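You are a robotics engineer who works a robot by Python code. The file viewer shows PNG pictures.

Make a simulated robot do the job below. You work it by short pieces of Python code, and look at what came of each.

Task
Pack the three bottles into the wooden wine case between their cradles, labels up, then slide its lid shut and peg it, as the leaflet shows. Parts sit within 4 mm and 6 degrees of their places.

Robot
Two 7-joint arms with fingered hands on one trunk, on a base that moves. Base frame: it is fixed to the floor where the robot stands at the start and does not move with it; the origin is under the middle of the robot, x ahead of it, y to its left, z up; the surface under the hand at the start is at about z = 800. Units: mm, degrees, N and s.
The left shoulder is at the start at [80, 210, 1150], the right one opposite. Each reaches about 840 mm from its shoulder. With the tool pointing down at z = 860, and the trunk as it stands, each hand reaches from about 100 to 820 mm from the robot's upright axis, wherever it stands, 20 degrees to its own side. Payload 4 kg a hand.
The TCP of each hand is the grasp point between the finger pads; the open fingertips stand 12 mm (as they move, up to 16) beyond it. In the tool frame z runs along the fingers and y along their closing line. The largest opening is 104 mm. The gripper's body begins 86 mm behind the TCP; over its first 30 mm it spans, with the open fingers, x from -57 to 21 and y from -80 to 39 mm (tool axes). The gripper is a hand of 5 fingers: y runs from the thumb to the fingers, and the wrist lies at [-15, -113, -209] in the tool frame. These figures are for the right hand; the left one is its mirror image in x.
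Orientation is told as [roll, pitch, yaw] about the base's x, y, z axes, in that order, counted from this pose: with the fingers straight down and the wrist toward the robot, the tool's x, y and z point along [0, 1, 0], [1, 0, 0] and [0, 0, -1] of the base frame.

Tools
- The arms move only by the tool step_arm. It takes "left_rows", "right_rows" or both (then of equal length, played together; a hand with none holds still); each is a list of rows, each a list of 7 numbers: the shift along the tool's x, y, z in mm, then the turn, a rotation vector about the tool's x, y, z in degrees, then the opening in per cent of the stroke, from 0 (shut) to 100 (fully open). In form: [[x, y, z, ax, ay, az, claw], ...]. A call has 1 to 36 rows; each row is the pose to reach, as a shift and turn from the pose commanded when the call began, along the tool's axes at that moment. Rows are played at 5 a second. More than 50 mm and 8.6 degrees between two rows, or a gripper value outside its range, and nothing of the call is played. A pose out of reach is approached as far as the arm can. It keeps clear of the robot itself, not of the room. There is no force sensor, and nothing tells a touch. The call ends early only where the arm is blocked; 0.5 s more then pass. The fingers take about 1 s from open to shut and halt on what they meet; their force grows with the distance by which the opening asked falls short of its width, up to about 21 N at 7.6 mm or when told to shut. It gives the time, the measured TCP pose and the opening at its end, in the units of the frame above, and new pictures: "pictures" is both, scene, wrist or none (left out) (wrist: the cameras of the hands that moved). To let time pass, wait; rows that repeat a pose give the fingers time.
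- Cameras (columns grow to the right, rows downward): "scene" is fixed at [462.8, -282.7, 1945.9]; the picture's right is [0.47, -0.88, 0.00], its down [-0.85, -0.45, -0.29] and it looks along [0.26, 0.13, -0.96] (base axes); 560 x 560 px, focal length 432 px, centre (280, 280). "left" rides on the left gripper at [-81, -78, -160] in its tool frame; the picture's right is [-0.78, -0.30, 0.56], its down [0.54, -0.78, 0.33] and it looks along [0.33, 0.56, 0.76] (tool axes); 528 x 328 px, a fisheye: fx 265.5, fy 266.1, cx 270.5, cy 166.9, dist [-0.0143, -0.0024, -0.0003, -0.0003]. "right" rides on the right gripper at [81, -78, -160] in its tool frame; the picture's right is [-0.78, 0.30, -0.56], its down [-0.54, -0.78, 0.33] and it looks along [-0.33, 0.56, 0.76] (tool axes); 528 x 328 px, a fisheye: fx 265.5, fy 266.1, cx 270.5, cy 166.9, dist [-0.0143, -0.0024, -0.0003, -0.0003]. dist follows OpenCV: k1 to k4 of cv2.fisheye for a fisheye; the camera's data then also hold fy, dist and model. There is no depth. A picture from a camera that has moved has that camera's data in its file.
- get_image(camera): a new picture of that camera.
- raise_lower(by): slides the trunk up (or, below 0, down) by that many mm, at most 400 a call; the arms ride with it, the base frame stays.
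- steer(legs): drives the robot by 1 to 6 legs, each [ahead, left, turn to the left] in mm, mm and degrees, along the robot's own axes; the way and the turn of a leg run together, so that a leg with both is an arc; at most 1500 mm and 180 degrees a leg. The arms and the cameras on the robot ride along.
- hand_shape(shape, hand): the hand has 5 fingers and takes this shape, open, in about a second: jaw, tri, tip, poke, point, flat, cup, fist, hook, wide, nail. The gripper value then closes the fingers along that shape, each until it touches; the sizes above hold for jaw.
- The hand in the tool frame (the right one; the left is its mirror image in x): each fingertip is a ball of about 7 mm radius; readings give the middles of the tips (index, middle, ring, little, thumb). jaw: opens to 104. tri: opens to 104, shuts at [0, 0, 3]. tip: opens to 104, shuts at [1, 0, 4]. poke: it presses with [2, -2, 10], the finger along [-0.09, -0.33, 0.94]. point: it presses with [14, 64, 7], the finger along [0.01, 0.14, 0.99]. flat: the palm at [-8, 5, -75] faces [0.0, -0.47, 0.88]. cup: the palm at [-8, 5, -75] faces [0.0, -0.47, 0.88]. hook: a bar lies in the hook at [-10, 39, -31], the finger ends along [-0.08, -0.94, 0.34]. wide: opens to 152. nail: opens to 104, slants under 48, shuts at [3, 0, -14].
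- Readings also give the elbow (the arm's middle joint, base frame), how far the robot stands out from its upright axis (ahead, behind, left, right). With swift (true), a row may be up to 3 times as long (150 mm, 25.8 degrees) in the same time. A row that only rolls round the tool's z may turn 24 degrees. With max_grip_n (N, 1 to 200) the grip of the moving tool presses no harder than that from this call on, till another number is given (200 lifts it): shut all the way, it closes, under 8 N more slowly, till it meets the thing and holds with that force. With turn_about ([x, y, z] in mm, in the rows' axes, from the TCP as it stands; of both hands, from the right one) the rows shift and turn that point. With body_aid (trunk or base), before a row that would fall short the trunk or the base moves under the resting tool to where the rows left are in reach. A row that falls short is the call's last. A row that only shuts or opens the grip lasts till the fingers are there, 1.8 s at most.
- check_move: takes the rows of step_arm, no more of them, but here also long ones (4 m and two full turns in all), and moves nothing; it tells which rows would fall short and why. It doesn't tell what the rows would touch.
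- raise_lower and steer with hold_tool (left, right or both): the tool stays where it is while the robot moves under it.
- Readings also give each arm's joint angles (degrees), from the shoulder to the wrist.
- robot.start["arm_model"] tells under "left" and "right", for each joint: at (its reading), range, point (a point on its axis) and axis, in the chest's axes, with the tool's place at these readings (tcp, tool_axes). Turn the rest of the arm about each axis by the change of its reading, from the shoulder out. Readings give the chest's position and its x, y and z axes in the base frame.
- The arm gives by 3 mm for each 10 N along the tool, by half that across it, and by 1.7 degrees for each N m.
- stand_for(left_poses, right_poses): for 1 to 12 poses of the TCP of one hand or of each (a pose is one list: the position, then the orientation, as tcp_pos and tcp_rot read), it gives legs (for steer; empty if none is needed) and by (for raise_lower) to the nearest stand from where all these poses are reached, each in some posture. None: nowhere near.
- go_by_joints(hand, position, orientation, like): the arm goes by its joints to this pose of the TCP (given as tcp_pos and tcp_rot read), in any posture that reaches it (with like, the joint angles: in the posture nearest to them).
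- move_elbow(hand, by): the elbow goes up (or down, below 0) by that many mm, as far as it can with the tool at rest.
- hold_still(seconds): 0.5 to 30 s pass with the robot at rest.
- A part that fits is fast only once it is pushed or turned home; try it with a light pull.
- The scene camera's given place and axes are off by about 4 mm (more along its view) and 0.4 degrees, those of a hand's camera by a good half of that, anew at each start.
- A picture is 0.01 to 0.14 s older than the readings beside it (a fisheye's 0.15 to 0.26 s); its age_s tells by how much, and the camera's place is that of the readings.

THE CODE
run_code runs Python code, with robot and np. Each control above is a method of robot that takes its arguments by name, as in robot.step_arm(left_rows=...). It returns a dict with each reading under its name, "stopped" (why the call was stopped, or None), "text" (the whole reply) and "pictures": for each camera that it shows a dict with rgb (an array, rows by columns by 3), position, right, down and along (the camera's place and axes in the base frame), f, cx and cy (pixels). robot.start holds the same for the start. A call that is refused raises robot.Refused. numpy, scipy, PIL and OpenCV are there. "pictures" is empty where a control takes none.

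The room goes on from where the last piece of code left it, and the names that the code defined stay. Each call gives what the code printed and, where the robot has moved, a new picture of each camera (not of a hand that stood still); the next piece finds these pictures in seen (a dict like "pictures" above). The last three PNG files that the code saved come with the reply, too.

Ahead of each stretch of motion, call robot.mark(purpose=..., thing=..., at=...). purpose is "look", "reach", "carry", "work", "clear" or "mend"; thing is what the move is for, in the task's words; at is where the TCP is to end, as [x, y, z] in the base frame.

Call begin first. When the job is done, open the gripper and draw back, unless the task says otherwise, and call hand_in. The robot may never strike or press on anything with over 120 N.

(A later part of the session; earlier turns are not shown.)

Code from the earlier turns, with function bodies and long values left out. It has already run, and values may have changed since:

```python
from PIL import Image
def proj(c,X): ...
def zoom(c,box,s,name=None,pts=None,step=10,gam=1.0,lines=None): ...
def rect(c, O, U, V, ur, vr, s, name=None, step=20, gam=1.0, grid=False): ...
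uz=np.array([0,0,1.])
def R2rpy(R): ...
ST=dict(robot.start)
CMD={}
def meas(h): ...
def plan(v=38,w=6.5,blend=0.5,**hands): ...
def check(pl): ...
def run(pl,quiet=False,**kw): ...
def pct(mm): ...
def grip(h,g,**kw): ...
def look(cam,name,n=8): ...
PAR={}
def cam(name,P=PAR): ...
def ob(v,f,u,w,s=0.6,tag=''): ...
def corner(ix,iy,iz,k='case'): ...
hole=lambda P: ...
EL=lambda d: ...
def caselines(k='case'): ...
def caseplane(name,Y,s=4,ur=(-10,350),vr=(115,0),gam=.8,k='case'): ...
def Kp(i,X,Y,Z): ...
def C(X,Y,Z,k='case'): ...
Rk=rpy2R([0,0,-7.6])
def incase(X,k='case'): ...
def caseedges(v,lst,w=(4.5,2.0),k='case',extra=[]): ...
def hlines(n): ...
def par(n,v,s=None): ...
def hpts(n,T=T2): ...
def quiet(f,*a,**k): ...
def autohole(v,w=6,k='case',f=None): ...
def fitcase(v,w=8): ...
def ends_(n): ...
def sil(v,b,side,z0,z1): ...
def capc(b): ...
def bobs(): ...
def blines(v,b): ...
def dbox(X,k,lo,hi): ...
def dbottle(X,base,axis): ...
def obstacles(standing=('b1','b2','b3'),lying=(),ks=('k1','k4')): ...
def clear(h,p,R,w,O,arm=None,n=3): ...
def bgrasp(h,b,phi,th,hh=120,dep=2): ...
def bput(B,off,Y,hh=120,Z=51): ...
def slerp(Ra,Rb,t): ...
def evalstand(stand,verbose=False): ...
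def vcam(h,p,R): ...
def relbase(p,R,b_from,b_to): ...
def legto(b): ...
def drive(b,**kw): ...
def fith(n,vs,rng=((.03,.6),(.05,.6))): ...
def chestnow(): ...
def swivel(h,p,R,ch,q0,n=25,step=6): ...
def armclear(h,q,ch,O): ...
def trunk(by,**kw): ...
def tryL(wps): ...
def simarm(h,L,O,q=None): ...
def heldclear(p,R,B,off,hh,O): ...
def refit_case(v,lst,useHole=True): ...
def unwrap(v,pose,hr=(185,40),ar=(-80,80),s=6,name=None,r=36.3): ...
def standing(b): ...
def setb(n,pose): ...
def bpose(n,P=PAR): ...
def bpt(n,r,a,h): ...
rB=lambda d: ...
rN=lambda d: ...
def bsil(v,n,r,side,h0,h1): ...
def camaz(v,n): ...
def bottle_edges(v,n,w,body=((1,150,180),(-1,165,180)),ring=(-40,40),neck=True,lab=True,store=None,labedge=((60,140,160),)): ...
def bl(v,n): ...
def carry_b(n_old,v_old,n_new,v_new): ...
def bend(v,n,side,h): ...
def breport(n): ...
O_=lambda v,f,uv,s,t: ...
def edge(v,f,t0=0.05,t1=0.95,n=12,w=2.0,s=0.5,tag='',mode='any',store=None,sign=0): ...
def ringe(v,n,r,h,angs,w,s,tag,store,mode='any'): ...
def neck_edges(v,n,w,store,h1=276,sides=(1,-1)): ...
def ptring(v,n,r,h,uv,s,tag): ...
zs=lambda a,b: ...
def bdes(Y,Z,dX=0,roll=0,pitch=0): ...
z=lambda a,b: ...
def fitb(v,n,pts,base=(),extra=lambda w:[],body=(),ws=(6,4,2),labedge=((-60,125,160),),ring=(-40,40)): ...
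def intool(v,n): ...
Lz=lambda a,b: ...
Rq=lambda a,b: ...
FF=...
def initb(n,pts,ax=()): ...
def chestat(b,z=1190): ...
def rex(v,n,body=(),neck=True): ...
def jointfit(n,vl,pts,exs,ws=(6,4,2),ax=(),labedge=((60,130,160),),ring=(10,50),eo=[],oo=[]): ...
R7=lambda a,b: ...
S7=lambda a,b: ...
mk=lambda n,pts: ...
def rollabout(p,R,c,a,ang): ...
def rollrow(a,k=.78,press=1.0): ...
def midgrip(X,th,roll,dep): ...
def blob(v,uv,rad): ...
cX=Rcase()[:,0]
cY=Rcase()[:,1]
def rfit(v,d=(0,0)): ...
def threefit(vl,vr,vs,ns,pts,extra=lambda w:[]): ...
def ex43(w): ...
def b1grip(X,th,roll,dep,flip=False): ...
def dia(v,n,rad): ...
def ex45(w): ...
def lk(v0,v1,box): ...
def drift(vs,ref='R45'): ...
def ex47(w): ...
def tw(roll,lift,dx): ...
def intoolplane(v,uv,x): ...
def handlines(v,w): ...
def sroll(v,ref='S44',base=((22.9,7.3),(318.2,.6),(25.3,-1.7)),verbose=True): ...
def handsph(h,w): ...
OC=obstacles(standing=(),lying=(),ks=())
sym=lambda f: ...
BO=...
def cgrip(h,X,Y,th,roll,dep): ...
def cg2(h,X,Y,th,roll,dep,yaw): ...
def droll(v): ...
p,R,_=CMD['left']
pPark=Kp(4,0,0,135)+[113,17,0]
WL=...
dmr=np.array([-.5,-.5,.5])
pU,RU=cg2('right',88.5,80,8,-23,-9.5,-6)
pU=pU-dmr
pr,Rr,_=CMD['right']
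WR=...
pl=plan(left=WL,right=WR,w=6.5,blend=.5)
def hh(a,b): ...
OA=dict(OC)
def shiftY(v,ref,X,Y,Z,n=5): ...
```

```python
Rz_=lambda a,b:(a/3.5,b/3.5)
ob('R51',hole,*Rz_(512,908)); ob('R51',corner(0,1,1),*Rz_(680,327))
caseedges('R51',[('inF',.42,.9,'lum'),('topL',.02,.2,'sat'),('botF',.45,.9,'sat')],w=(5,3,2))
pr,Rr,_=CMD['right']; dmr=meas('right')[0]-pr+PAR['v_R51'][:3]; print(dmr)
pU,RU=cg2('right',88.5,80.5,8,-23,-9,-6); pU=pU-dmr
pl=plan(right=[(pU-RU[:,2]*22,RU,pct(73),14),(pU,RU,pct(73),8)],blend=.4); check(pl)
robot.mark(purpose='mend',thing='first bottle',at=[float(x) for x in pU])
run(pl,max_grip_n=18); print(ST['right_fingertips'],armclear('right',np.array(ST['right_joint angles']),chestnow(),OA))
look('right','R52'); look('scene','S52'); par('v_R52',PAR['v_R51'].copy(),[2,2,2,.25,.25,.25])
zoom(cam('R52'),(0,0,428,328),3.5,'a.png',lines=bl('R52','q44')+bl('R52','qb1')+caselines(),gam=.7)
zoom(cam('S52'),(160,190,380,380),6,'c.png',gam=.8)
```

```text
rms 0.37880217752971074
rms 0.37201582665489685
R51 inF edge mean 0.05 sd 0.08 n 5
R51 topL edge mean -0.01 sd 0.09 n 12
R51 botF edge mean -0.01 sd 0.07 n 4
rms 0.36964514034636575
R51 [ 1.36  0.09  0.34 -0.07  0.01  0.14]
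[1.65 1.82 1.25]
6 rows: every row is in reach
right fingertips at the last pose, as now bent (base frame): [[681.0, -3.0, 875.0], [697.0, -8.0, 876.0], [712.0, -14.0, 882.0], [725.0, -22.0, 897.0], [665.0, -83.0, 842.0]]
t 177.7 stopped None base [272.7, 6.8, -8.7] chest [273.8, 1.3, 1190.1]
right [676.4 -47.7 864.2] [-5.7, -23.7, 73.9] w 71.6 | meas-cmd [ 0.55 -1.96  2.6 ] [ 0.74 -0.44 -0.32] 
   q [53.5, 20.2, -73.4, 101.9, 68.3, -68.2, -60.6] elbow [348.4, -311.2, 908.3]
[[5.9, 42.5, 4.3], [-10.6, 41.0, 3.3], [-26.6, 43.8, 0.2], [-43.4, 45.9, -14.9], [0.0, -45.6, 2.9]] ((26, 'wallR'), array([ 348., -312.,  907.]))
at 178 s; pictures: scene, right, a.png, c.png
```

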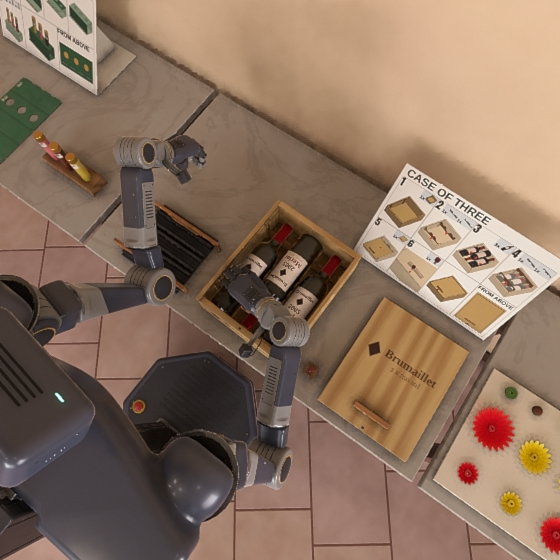

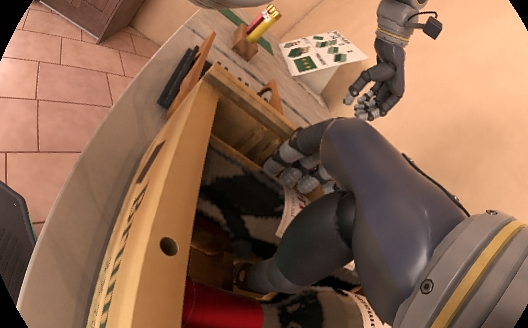

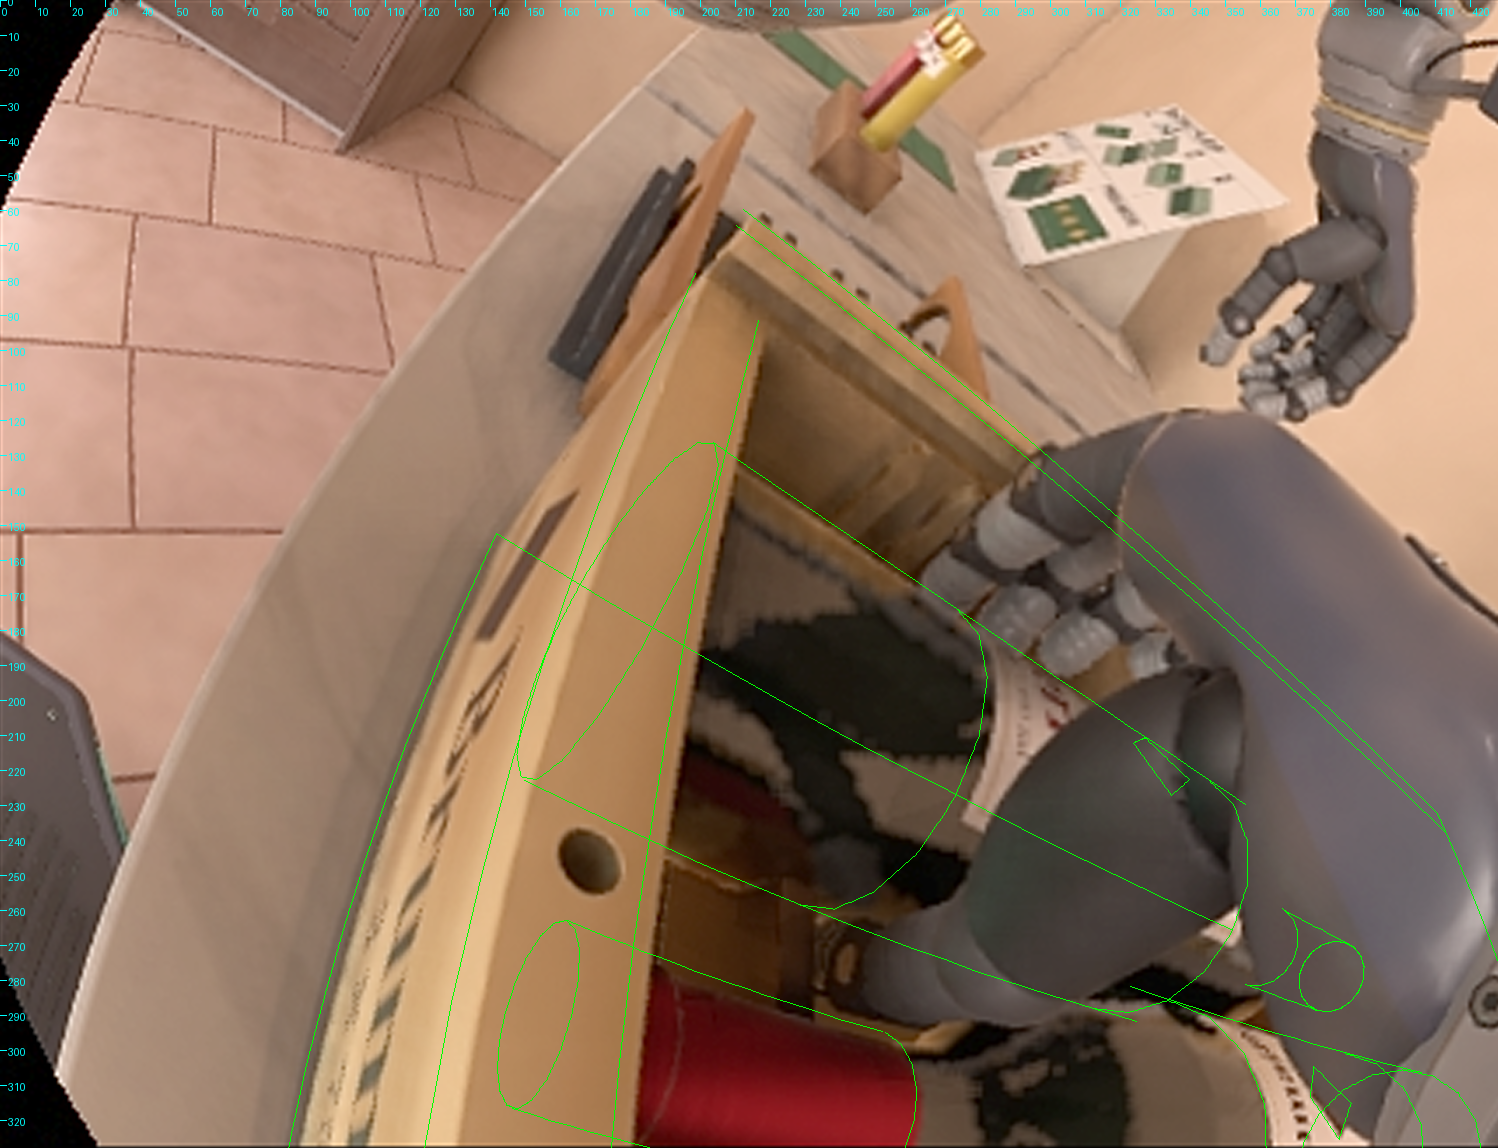

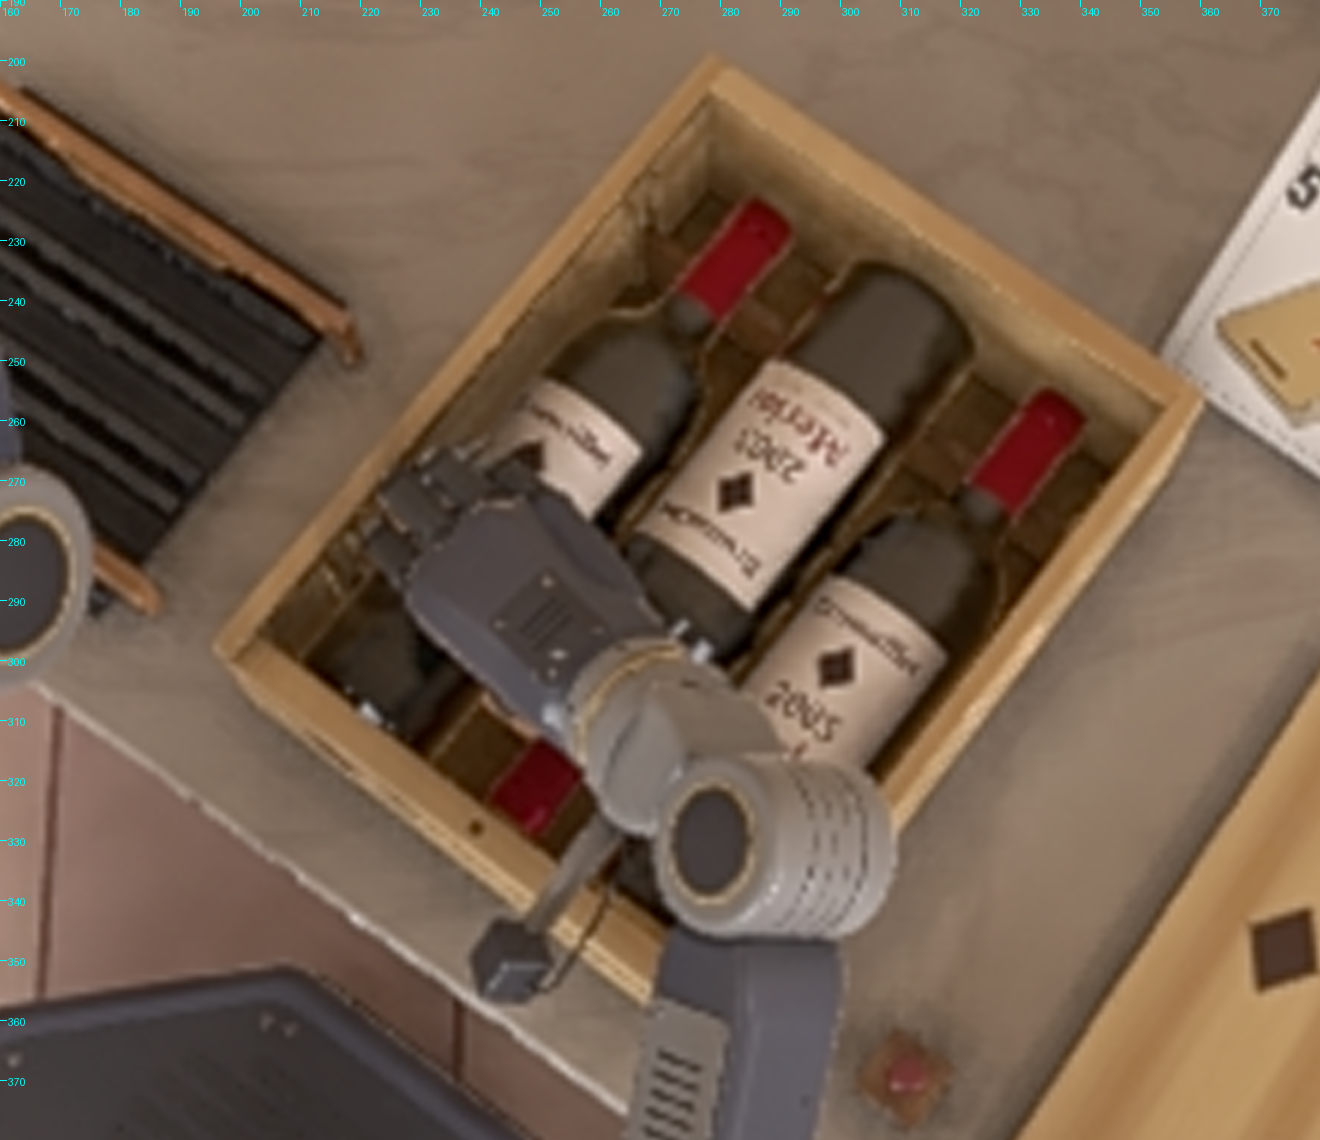

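```python
ob('R52',hole,*Rz_(590,861)); ob('R52',corner(0,1,1),*Rz_(748,216))
caseedges('R52',[('inF',.42,.9,'lum'),('topL',.02,.2,'sat'),('botF',.45,.9,'sat')],w=(6,3,2))
intool('R52','qb1'); pr,Rr,_=CMD['right']; pm,Rm=meas('right'); pm=pm+PAR['v_R52'][:3]
for t in ST['right_fingertips']: print(incase(pm+Rm@t))
print(clear('right',pm,Rm,72,OA,n=5)); droll('S52')
```

```text
rms 1.1548872436380944
rms 0.543212560389029
R52 inF edge mean -0.01 sd 0.13 n 5
R52 topL edge mean -0.20 sd 0.17 n 11
R52 botF edge mean -0.05 sd 0.05 n 3
rms 0.5321456098642979
R52 [-0.21  0.95 -0.26 -0.11  0.09  0.05]
axis in tool [-0.98  0.11  0.14] pitch -8.3 label [-0.06  0.54 -0.84]
   tip h 66.8  r 42.2 depth -9.1
   tip h 82.7  r 40.0 depth -12.5
   tip h 98.3  r 43.0 depth -17.8
   tip h 112.9  r 53.1 depth -35.1
   tip h 62.9  r 48.4 depth -11.3
[ 86.6  113.97  74.34]
[102.52 109.63  76.14]
[118.11 108.48  81.55]
[132.66 101.94  97.68]
[82.73 32.39 40.74]
[(-1.9, 'b1', 5), (0.8, 'rib', 1), (0.9, 'crF', 21), (1.7, 'wallL', 0), (2.6, 'b3', 21)]
S52 | X 16.8 roll   8.9 (24/54) | X 317.9 roll   7.5 (30/142) | X 26.5 roll   5.7 (30/137)
at 178 s; pictures: none, as the robot has not moved
```

```python
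grip('right',0); print(ST['right_fingertips'])
c=C(88.5,80.3,49.3)-dmr
def rr(a,dx): q,Q=rollabout(pr,Rr,c,cX,a); return (q+cX*dx,Q,0)
L=[rr(*a) for a in((1.5,.5),(4,1.4),(6.8,2.4),(9.3,3.4),(10.6,3.9))]
robot.mark(purpose='mend',thing='first bottle',at=[float(x) for x in L[-1][0]])
run({'right':L}); print(ST['right_fingertips'])
look('right','R53',n=3); look('scene','S53',n=4); par('v_R53',PAR['v_R52'].copy(),[2,2,2,.25,.25,.25]); setb('qb1',bdes(80,49.3)); droll('S53')
zoom(cam('R53'),(0,0,428,328),3.5,'a.png',lines=bl('R53','q44')+bl('R53','qb1')+caselines(),gam=.7)
zoom(cam('S53'),(190,190,380,380),7,'c.png',lines=bl('S53','qb1'),gam=.8)
```

```text
t 178.6 stopped None base [272.7, 7.0, -8.7] chest [273.2, 2.0, 1189.9]
right [676.9 -46.6 864.4] [-5.8, -23.7, 74.0] w 64.2 | meas-cmd [ 1.05 -0.86  2.8 ] [ 0.72 -0.53 -0.26] 
   q [53.4, 20.2, -73.5, 101.9, 68.3, -68.1, -60.6] elbow [349.3, -313.5, 904.7]
[[6.5, 37.4, 4.3], [-11.4, 39.5, 4.1], [-26.8, 40.0, -0.4], [-41.8, 37.0, -12.6], [0.1, -40.5, 2.8]]
t 180.1 stopped None base [272.7, 7.0, -8.7] chest [272.9, 2.4, 1189.9]
right [678.8 -49.1 863.4] [-4.2, -33.1, 73.9] w 61.1 | meas-cmd [-0.58 -0.75  2.83] [-0.32 -0.06  0.35] 
   q [58.5, 15.1, -71.6, 97.1, 78.2, -69.7, -72.8] elbow [328.7, -290.3, 898.7]
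[[6.5, 37.4, 4.3], [-11.4, 39.5, 4.1], [-26.8, 40.0, -0.4], [-42.3, 35.7, -11.7], [0.1, -40.0, 2.8]]
S53 | X 18.0 roll  -1.2 (40/44) | X 318.1 roll   7.6 (29/137) | X 26.4 roll   6.5 (30/131)
at 180 s; pictures: scene, right, a.png, c.png
```

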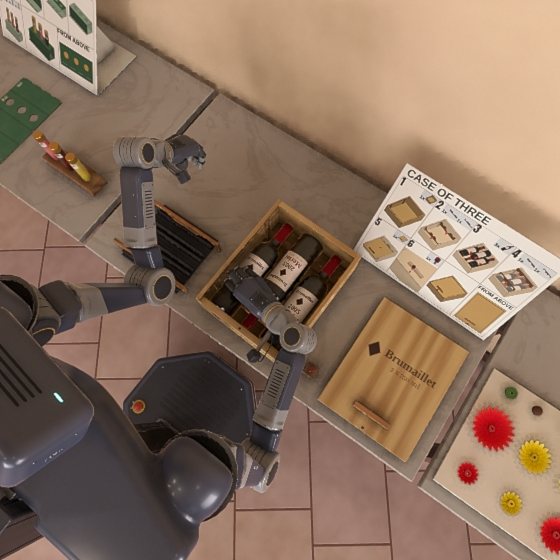

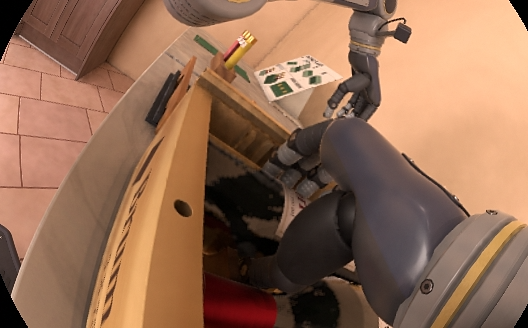

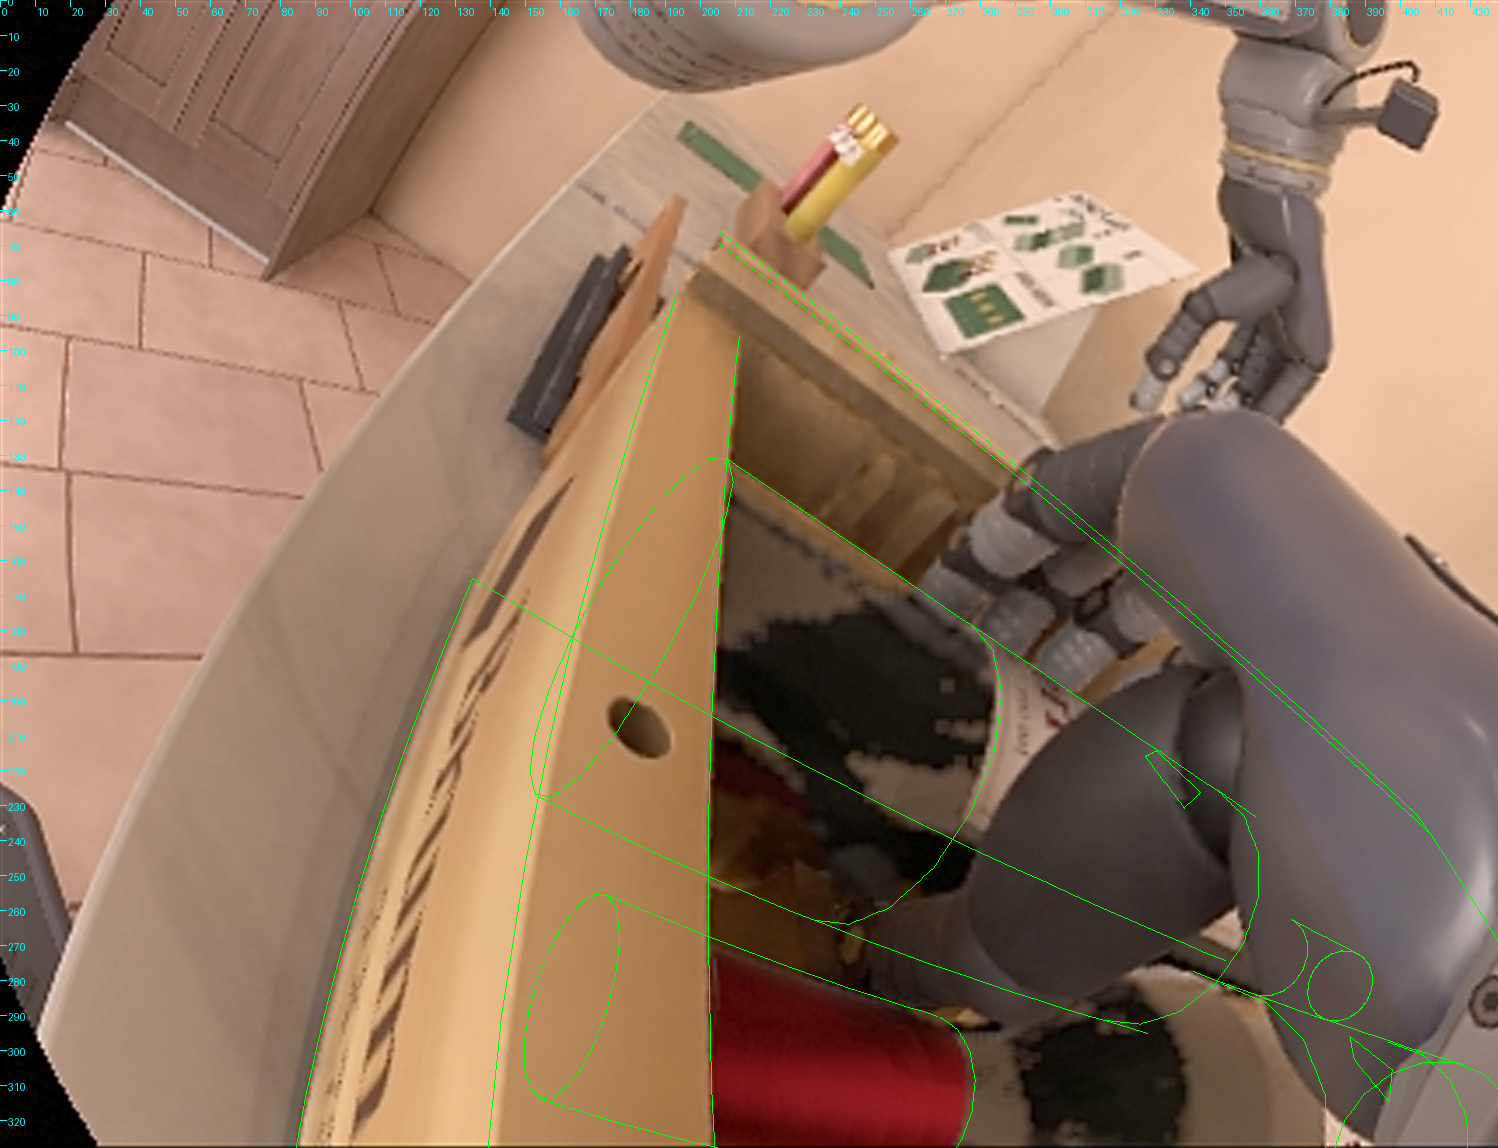

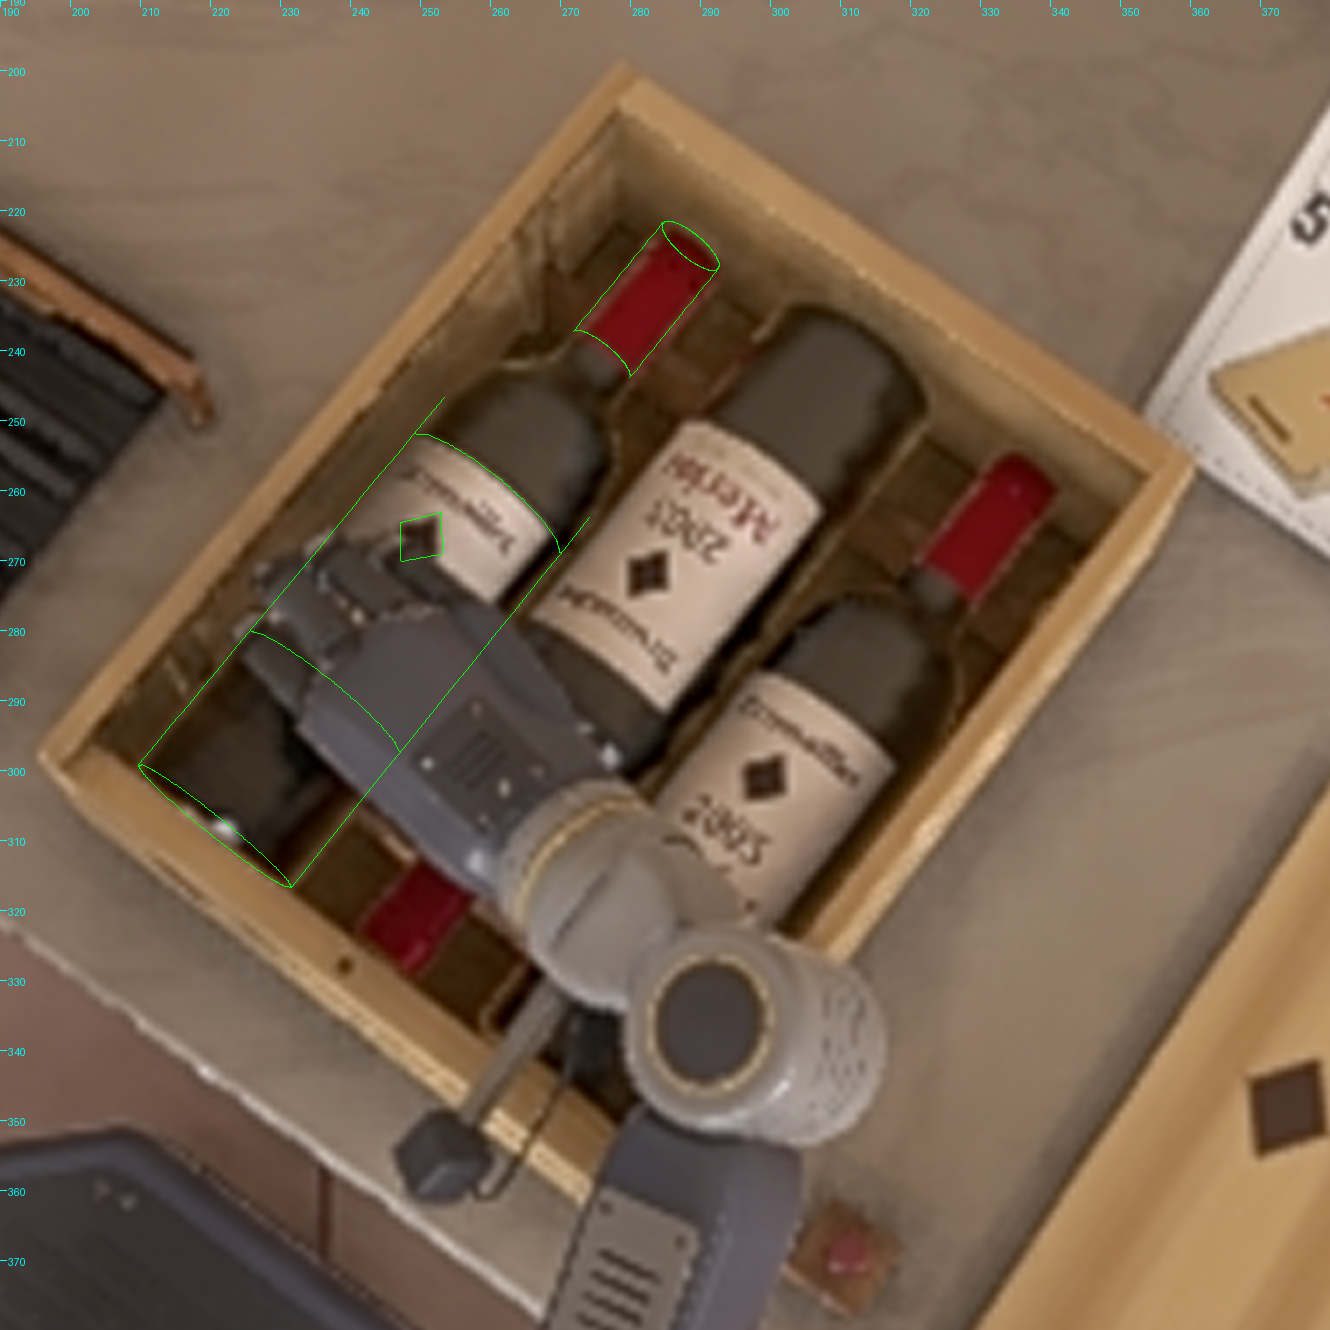

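```python
def shiftXY(v,ref,X,Y,Z,n=5):
    c=cam(ref); u=proj(c,C(X,Y,Z)); J=np.c_[proj(c,C(X+1,Y,Z))-u,proj(c,C(X,Y+1,Z))-u]
    i,j=np.round(u).astype(int); d,cc=lk(ref,v,(i-n,j-n,i+n+1,j+n+1)); return np.linalg.solve(J,d).round(1),round(cc,2)
for v in('S49','S51','S53'):
    print(v,'b1 neck',shiftXY(v,'S39',292,80,60,10),'label top',shiftXY(v,'S44',176,72,84,6),'base glint',shiftXY(v,'S44',28,76,82,4),'b2 glint',shiftXY(v,'S44',30,-84,82,4),'b2 shoulder',shiftXY(v,'S44',232,-80,62,9),'b2 label',shiftXY(v,'S44',170,-80,85,7))
caseplane('S53',0)[0,0]
A=np.array(rect(cam('S53'),C(0,0,49.3),-cY,cX,(-135,135),(345,0),3.2,step=10,gam=.7)); B=np.array(rect(cam('S44'),C(0,0,49.3),-cY,cX,(-135,135),(345,0),3.2,step=10,gam=.7))
Image.fromarray(np.hstack([B,A])).save('a.png')
```

```text
S49 b1 neck (array([-2.6, -1. ]), 0.86) label top (array([-3.2,  1.2]), 0.99) base glint (array([-3.9,  3.3]), 0.65) b2 glint (array([-0. ,  0.3]), 1.0) b2 shoulder (array([0.3, 0.8]), 0.85) b2 label (array([ 0.2, -1.4]), 0.93)
S51 b1 neck (array([-2.9, -0.8]), 0.84) label top (array([-3.1,  0.2]), 0.99) base glint (array([-3. ,  0.5]), 0.96) b2 glint (array([nan, nan]), 0) b2 shoulder (array([-0.1,  1. ]), 0.85) b2 label (array([-0.5,  4.2]), 0.95)
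S53 b1 neck (array([-1.9, -1.2]), 0.84) label top (array([-1.9, -2.6]), 0.96) base glint (array([-0.9, -0.3]), 0.95) b2 glint (array([-10.9,   5.9]), 0.42) b2 shoulder (array([0.4, 1.5]), 0.84) b2 label (array([-0.2,  5. ]), 0.96)
at 180 s; pictures: a.png
```

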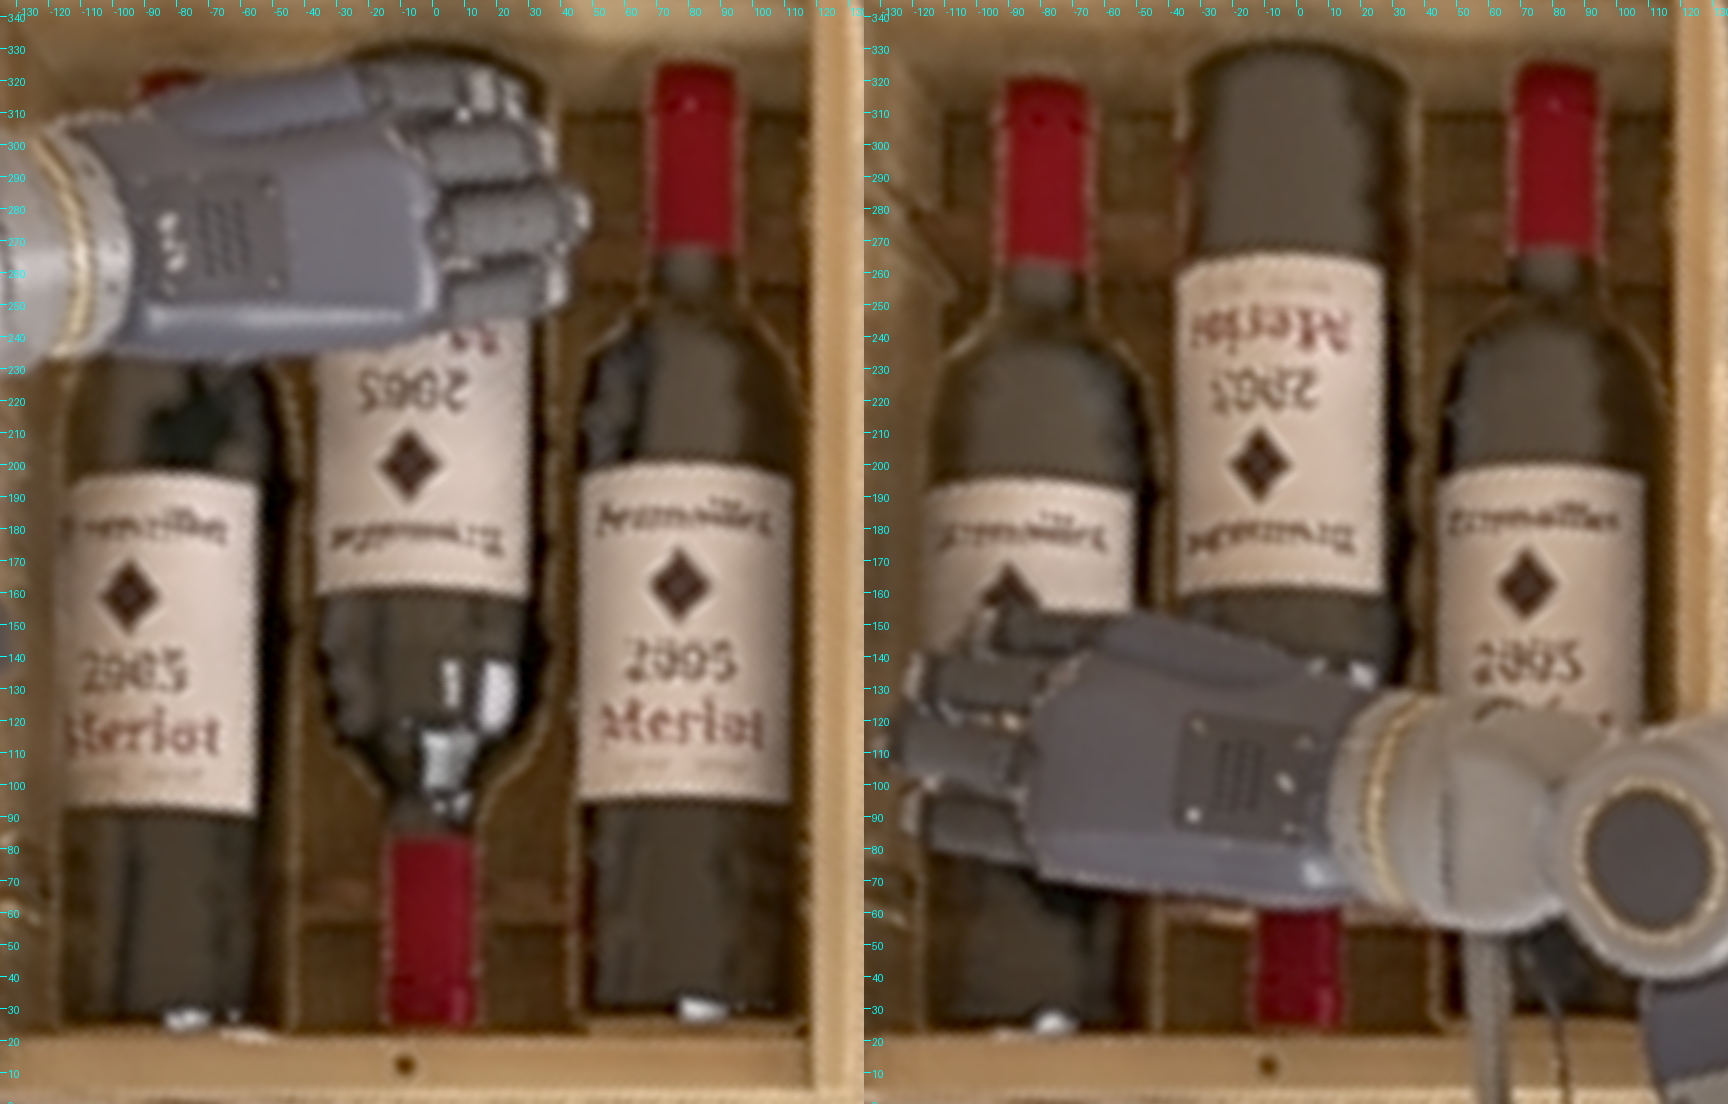

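```python
run({'right':[rr(11.0,5.2),rr(11.3,6.4)]},quiet=True)
p,R,_=CMD['right']
robot.mark(purpose='clear',thing='first bottle',at=[float(x) for x in p-R[:,2]*55])
grip('right',pct(72),quiet=True)
pV,RV=cgrip('right',260,0,20,3,-10.5); pV=pV-dmr*[1,.3,1]
W=[(p-R[:,2]*14,R,pct(73),9),(p-R[:,2]*58+uz*12,R,pct(73),22),(pV+uz*55-cX*25,RV,pct(78),36),(pV+uz*22,RV,pct(78),16)]
pl=plan(right=W,w=6.5,blend=.45); print([clear('right',a+dmr,b,g*1.04,OA,n=1)[0] for a,b,g in pl['right']]); r=check(pl)
if 'every row is in reach' in r['text']:
    robot.mark(purpose='mend',thing='third bottle',at=[float(x) for x in W[-1][0]]); run(pl)
    look('right','R54'); look('scene','S54'); par('v_R54',PAR['v_R52'].copy(),[2,2,2,.25,.25,.25]); droll('S54')
    zoom(cam('R54'),(0,0,428,328),3.5,'a.png',lines=bl('R54','q44')+bl('R54','qb1')+bl('R54','qb2')+caselines(),gam=.7)
    zoom(cam('S54'),(190,190,380,380),7,'c.png',lines=bl('S54','qb1'),gam=.8)
```

```text
[(-3.9, 'b3', 22), (-3.0, 'b3', 22), (-2.4, 'b3', 21), (6.5, 'b3', 20), (14.1, 'b3', 20), (8.8, 'b3', 20), (7.1, 'b3', 20), (12.8, 'b3', 20), (19.8, 'b3', 20), (27.3, 'b3', 20), (26.4, 'b1', 0), (23.1, 'b1', 0), (18.6, 'b3', 0), (12.7, 'b3', 0), (11.4, 'b3', 0)]
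15 rows: every row is in reach
right fingertips at the last pose, as now bent (base frame): [[834.0, -102.0, 878.0], [850.0, -103.0, 884.0], [864.0, -106.0, 893.0], [874.0, -109.0, 911.0], [825.0, -189.0, 885.0]]
t 185.4 stopped None base [272.7, 7.0, -8.7] chest [275.2, 2.2, 1190.7]
right [ 832.1 -143.2  887.4] [-19.9, 2.8, 81.0] w 76.7 | meas-cmd [-0.11  3.07  1.53] [0.21 0.07 0.35] 
   q [29.2, 56.9, -65.0, 76.3, 69.7, -68.1, -63.2] elbow [501.5, -379.8, 1016.5]
S54 | X 22.4 roll  -2.1 (33/144) | X 318.2 roll   7.7 (27/132) | X 25.1 roll  12.2 (42/70)
at 185 s; pictures: scene, right, a.png, c.png
```

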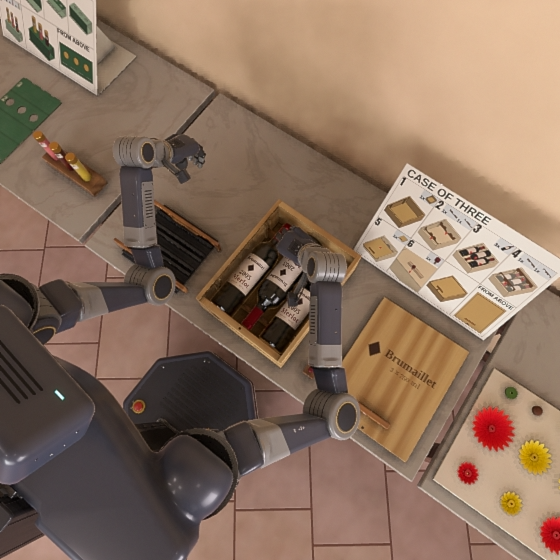

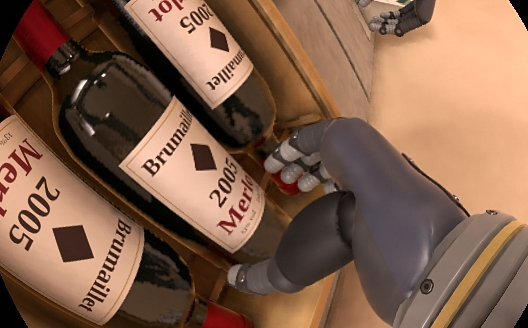

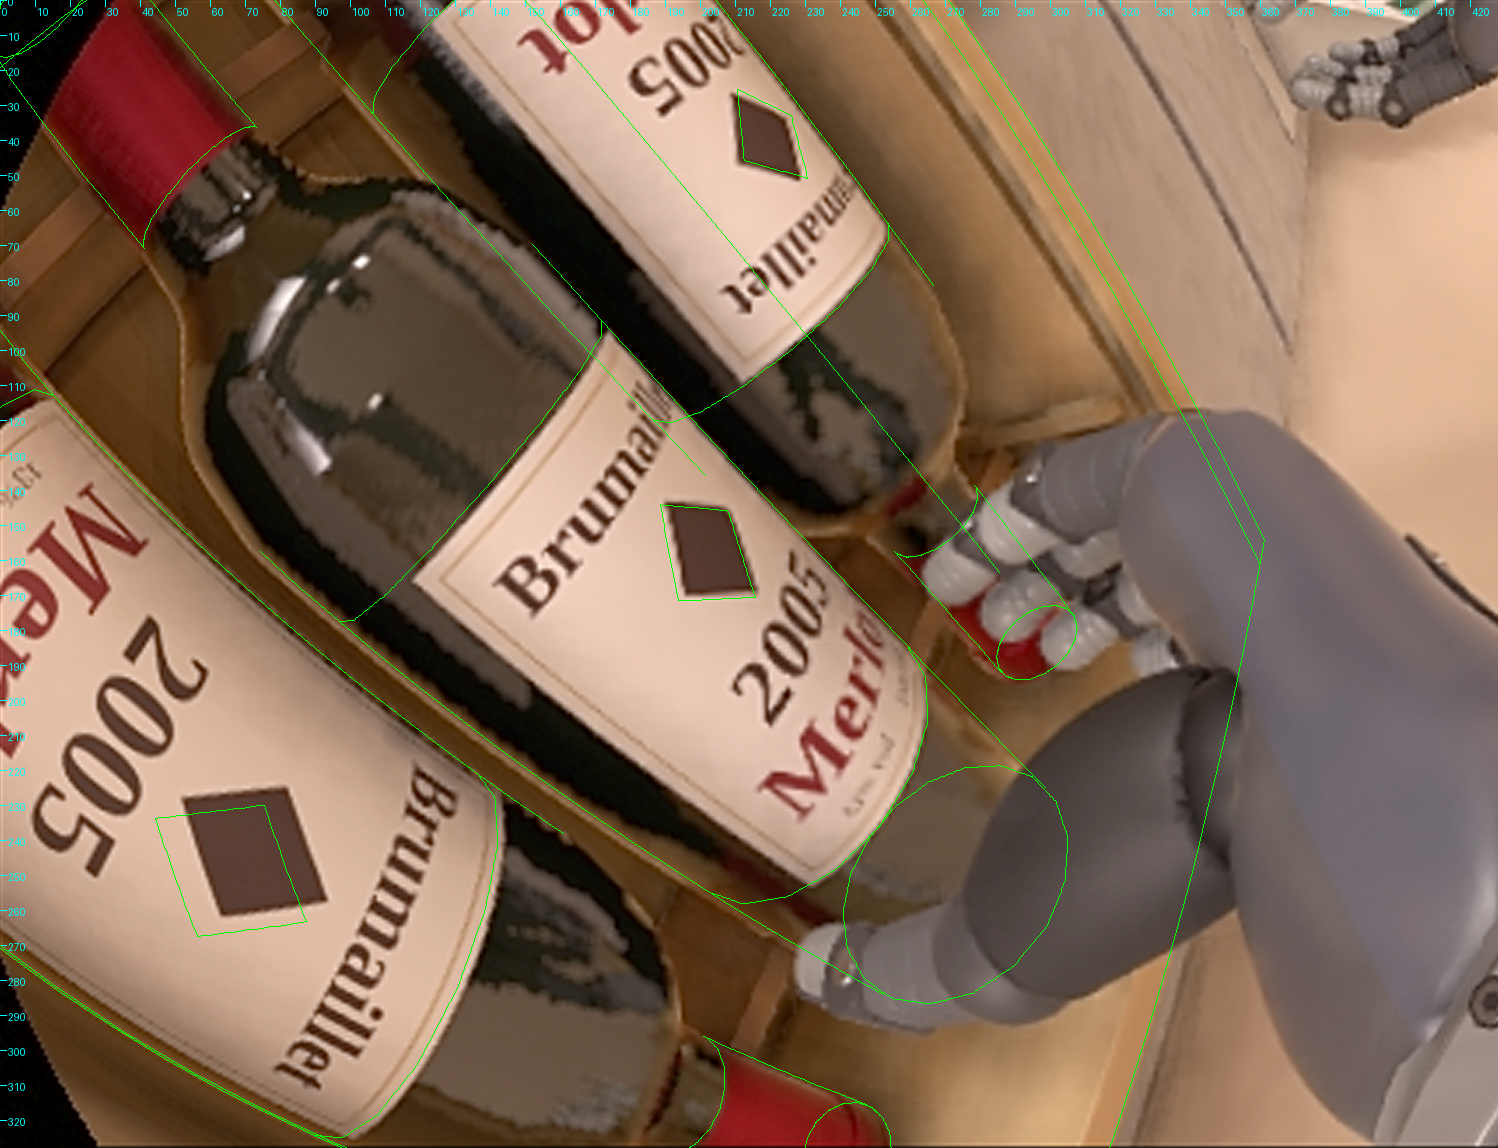

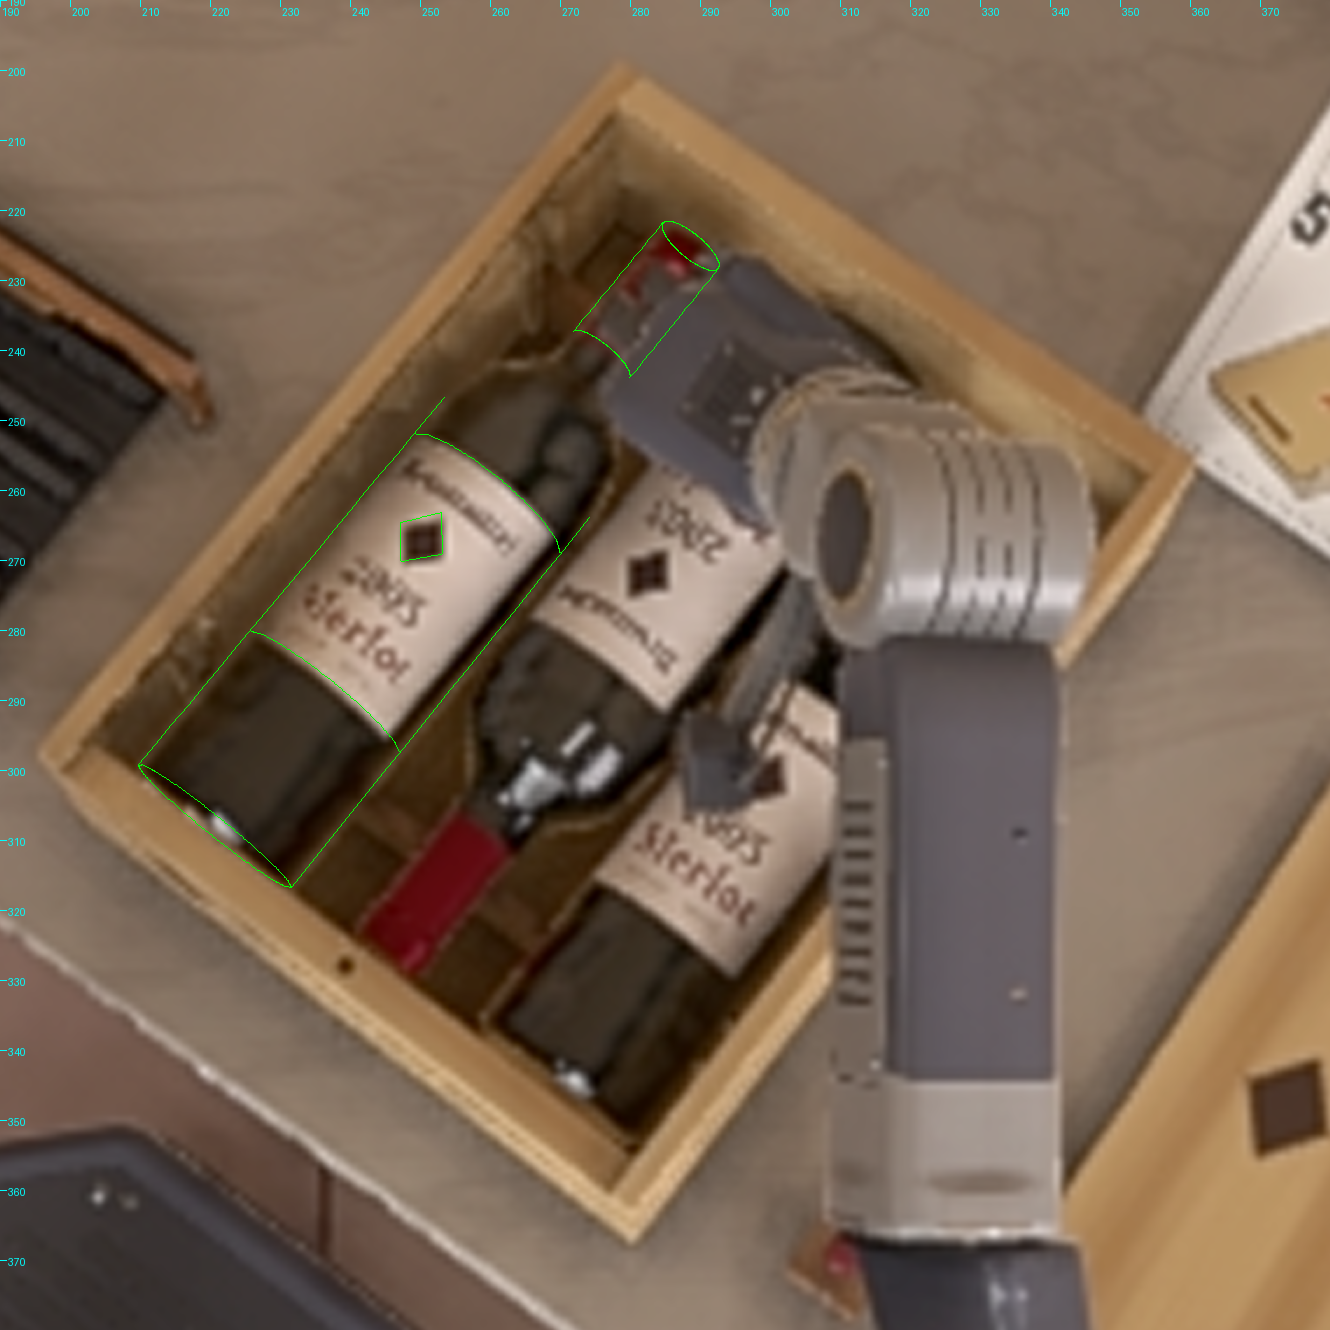

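```python
import inspect
print(FF, Rz_(350,350), Lz(350,350))
print([k for k in PAR], PAR['v_R54'])
for n in ('qb1','q44','qb2'): breport(n)
droll('S54')
zoom(cam('R54'),(0,0,300,328),3.5,'a.png',step=20,gam=.8)
Ls=sum([bl('R54',n) for n in ('qb1','q44','qb2')],[])
zoom(cam('R54'),(0,0,528,328),2.4,'b.png',step=20,gam=.8,lines=Ls)
zoom(cam('S54'),(220,160,350,290),8,'c.png')
```

```text
{'lc-': (-60, 163.7), 'lc+': (60, 163.7), 'dt': (0, 139.5), 'dl': (-16, 127.5), 'dr': (16, 127.5), 'db': (0, 115.5), 'd': (0, 127.5), 'lb-': (-60, 64.5), 'lb+': (60, 64.5)} (100.0, 100.0) (200.0, 100.0)
['m_scene', 'm_left', 'm_right', 'pp', 'zt', 'case', 'cdim', 'holeX', 'v_R0', 'v_L0', 'v_R1', 'v_L1', 'peg', 'lf1', 'lfd', 'lid', 'ldim', 'kdim', 'k1', 'k2', 'k3', 'k4', 'kh', 'h3', 'v_L3', 'v_R3', 'v_L5', 'v_R5', 'h5', 'h6', 'v_L6', 'v_R6', 'h7', 'v_L7', 'v_R7', 'h8', 'v_L8', 'v_R8', 'h9', 'v_L9', 'v_R9', 'v_L10', 'v_L12', 'bd', 'b1', 'b2', 'b3', 'v_L15', 'v_R15', 'h15', 'h16', 'v_L16', 'v_R16', 'v_R20', 'v_L14', 'case_old', 'bp', 'q22', 'v_R22', 'v_R25', 'q25', 'q26', 'v_R26', 'q27', 'v_R27', 'v_R29', 's1', 'q30', 'q31', 'v_L31', 'q32', 'v_L32', 'v_R32', 'q33', 'v_R33', 'v_L33', 'q34', 'v_L34', 'q35', 'v_L35', 'q36', 'v_L36', 'q37', 'v_L37', 'q38', 'v_R38', 'v_L38', 'q39', 'v_L39', 'v_R39', 'qb1', 'qb2', 'q40', 'v_L40', 'v_R40', 'v_L41', 'v_R41', 'q41', 'v_L42', 'v_R42', 'q42', 'v_L43', 'v_R43', 'q43', 'v_L44', 'v_R44', 'q44', 'v_L45', 'v_R45', 'v_L46', 'v_R46', 'v_L47', 'v_R47', 'v_L48', 'v_R48', 'q48', 'v_L49', 'v_R49', 'v_R50', 'v_R51', 'v_R52', 'v_R53', 'v_R54'] [-0.21  0.95 -0.26 -0.11  0.09  0.05]
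qb1 base [23.5 80.  49.3] h120 [143.5  80.   49.3] top [318.5  80.   49.3] label roll 0.0
q44 base [318.5   0.   49.3] h120 [198.5   0.   49.3] top [23.5 -0.  49.3] label roll 5.0
qb2 base [ 25.5 -80.   49.3] h120 [145.5 -80.   49.3] top [320.5 -80.   49.3] label roll 1.0
S54 | X 22.4 roll  -2.1 (33/144) | X 318.2 roll   7.7 (27/132) | X 25.1 roll  12.2 (42/70)
at 185 s; pictures: a.png, b.png, c.png
```

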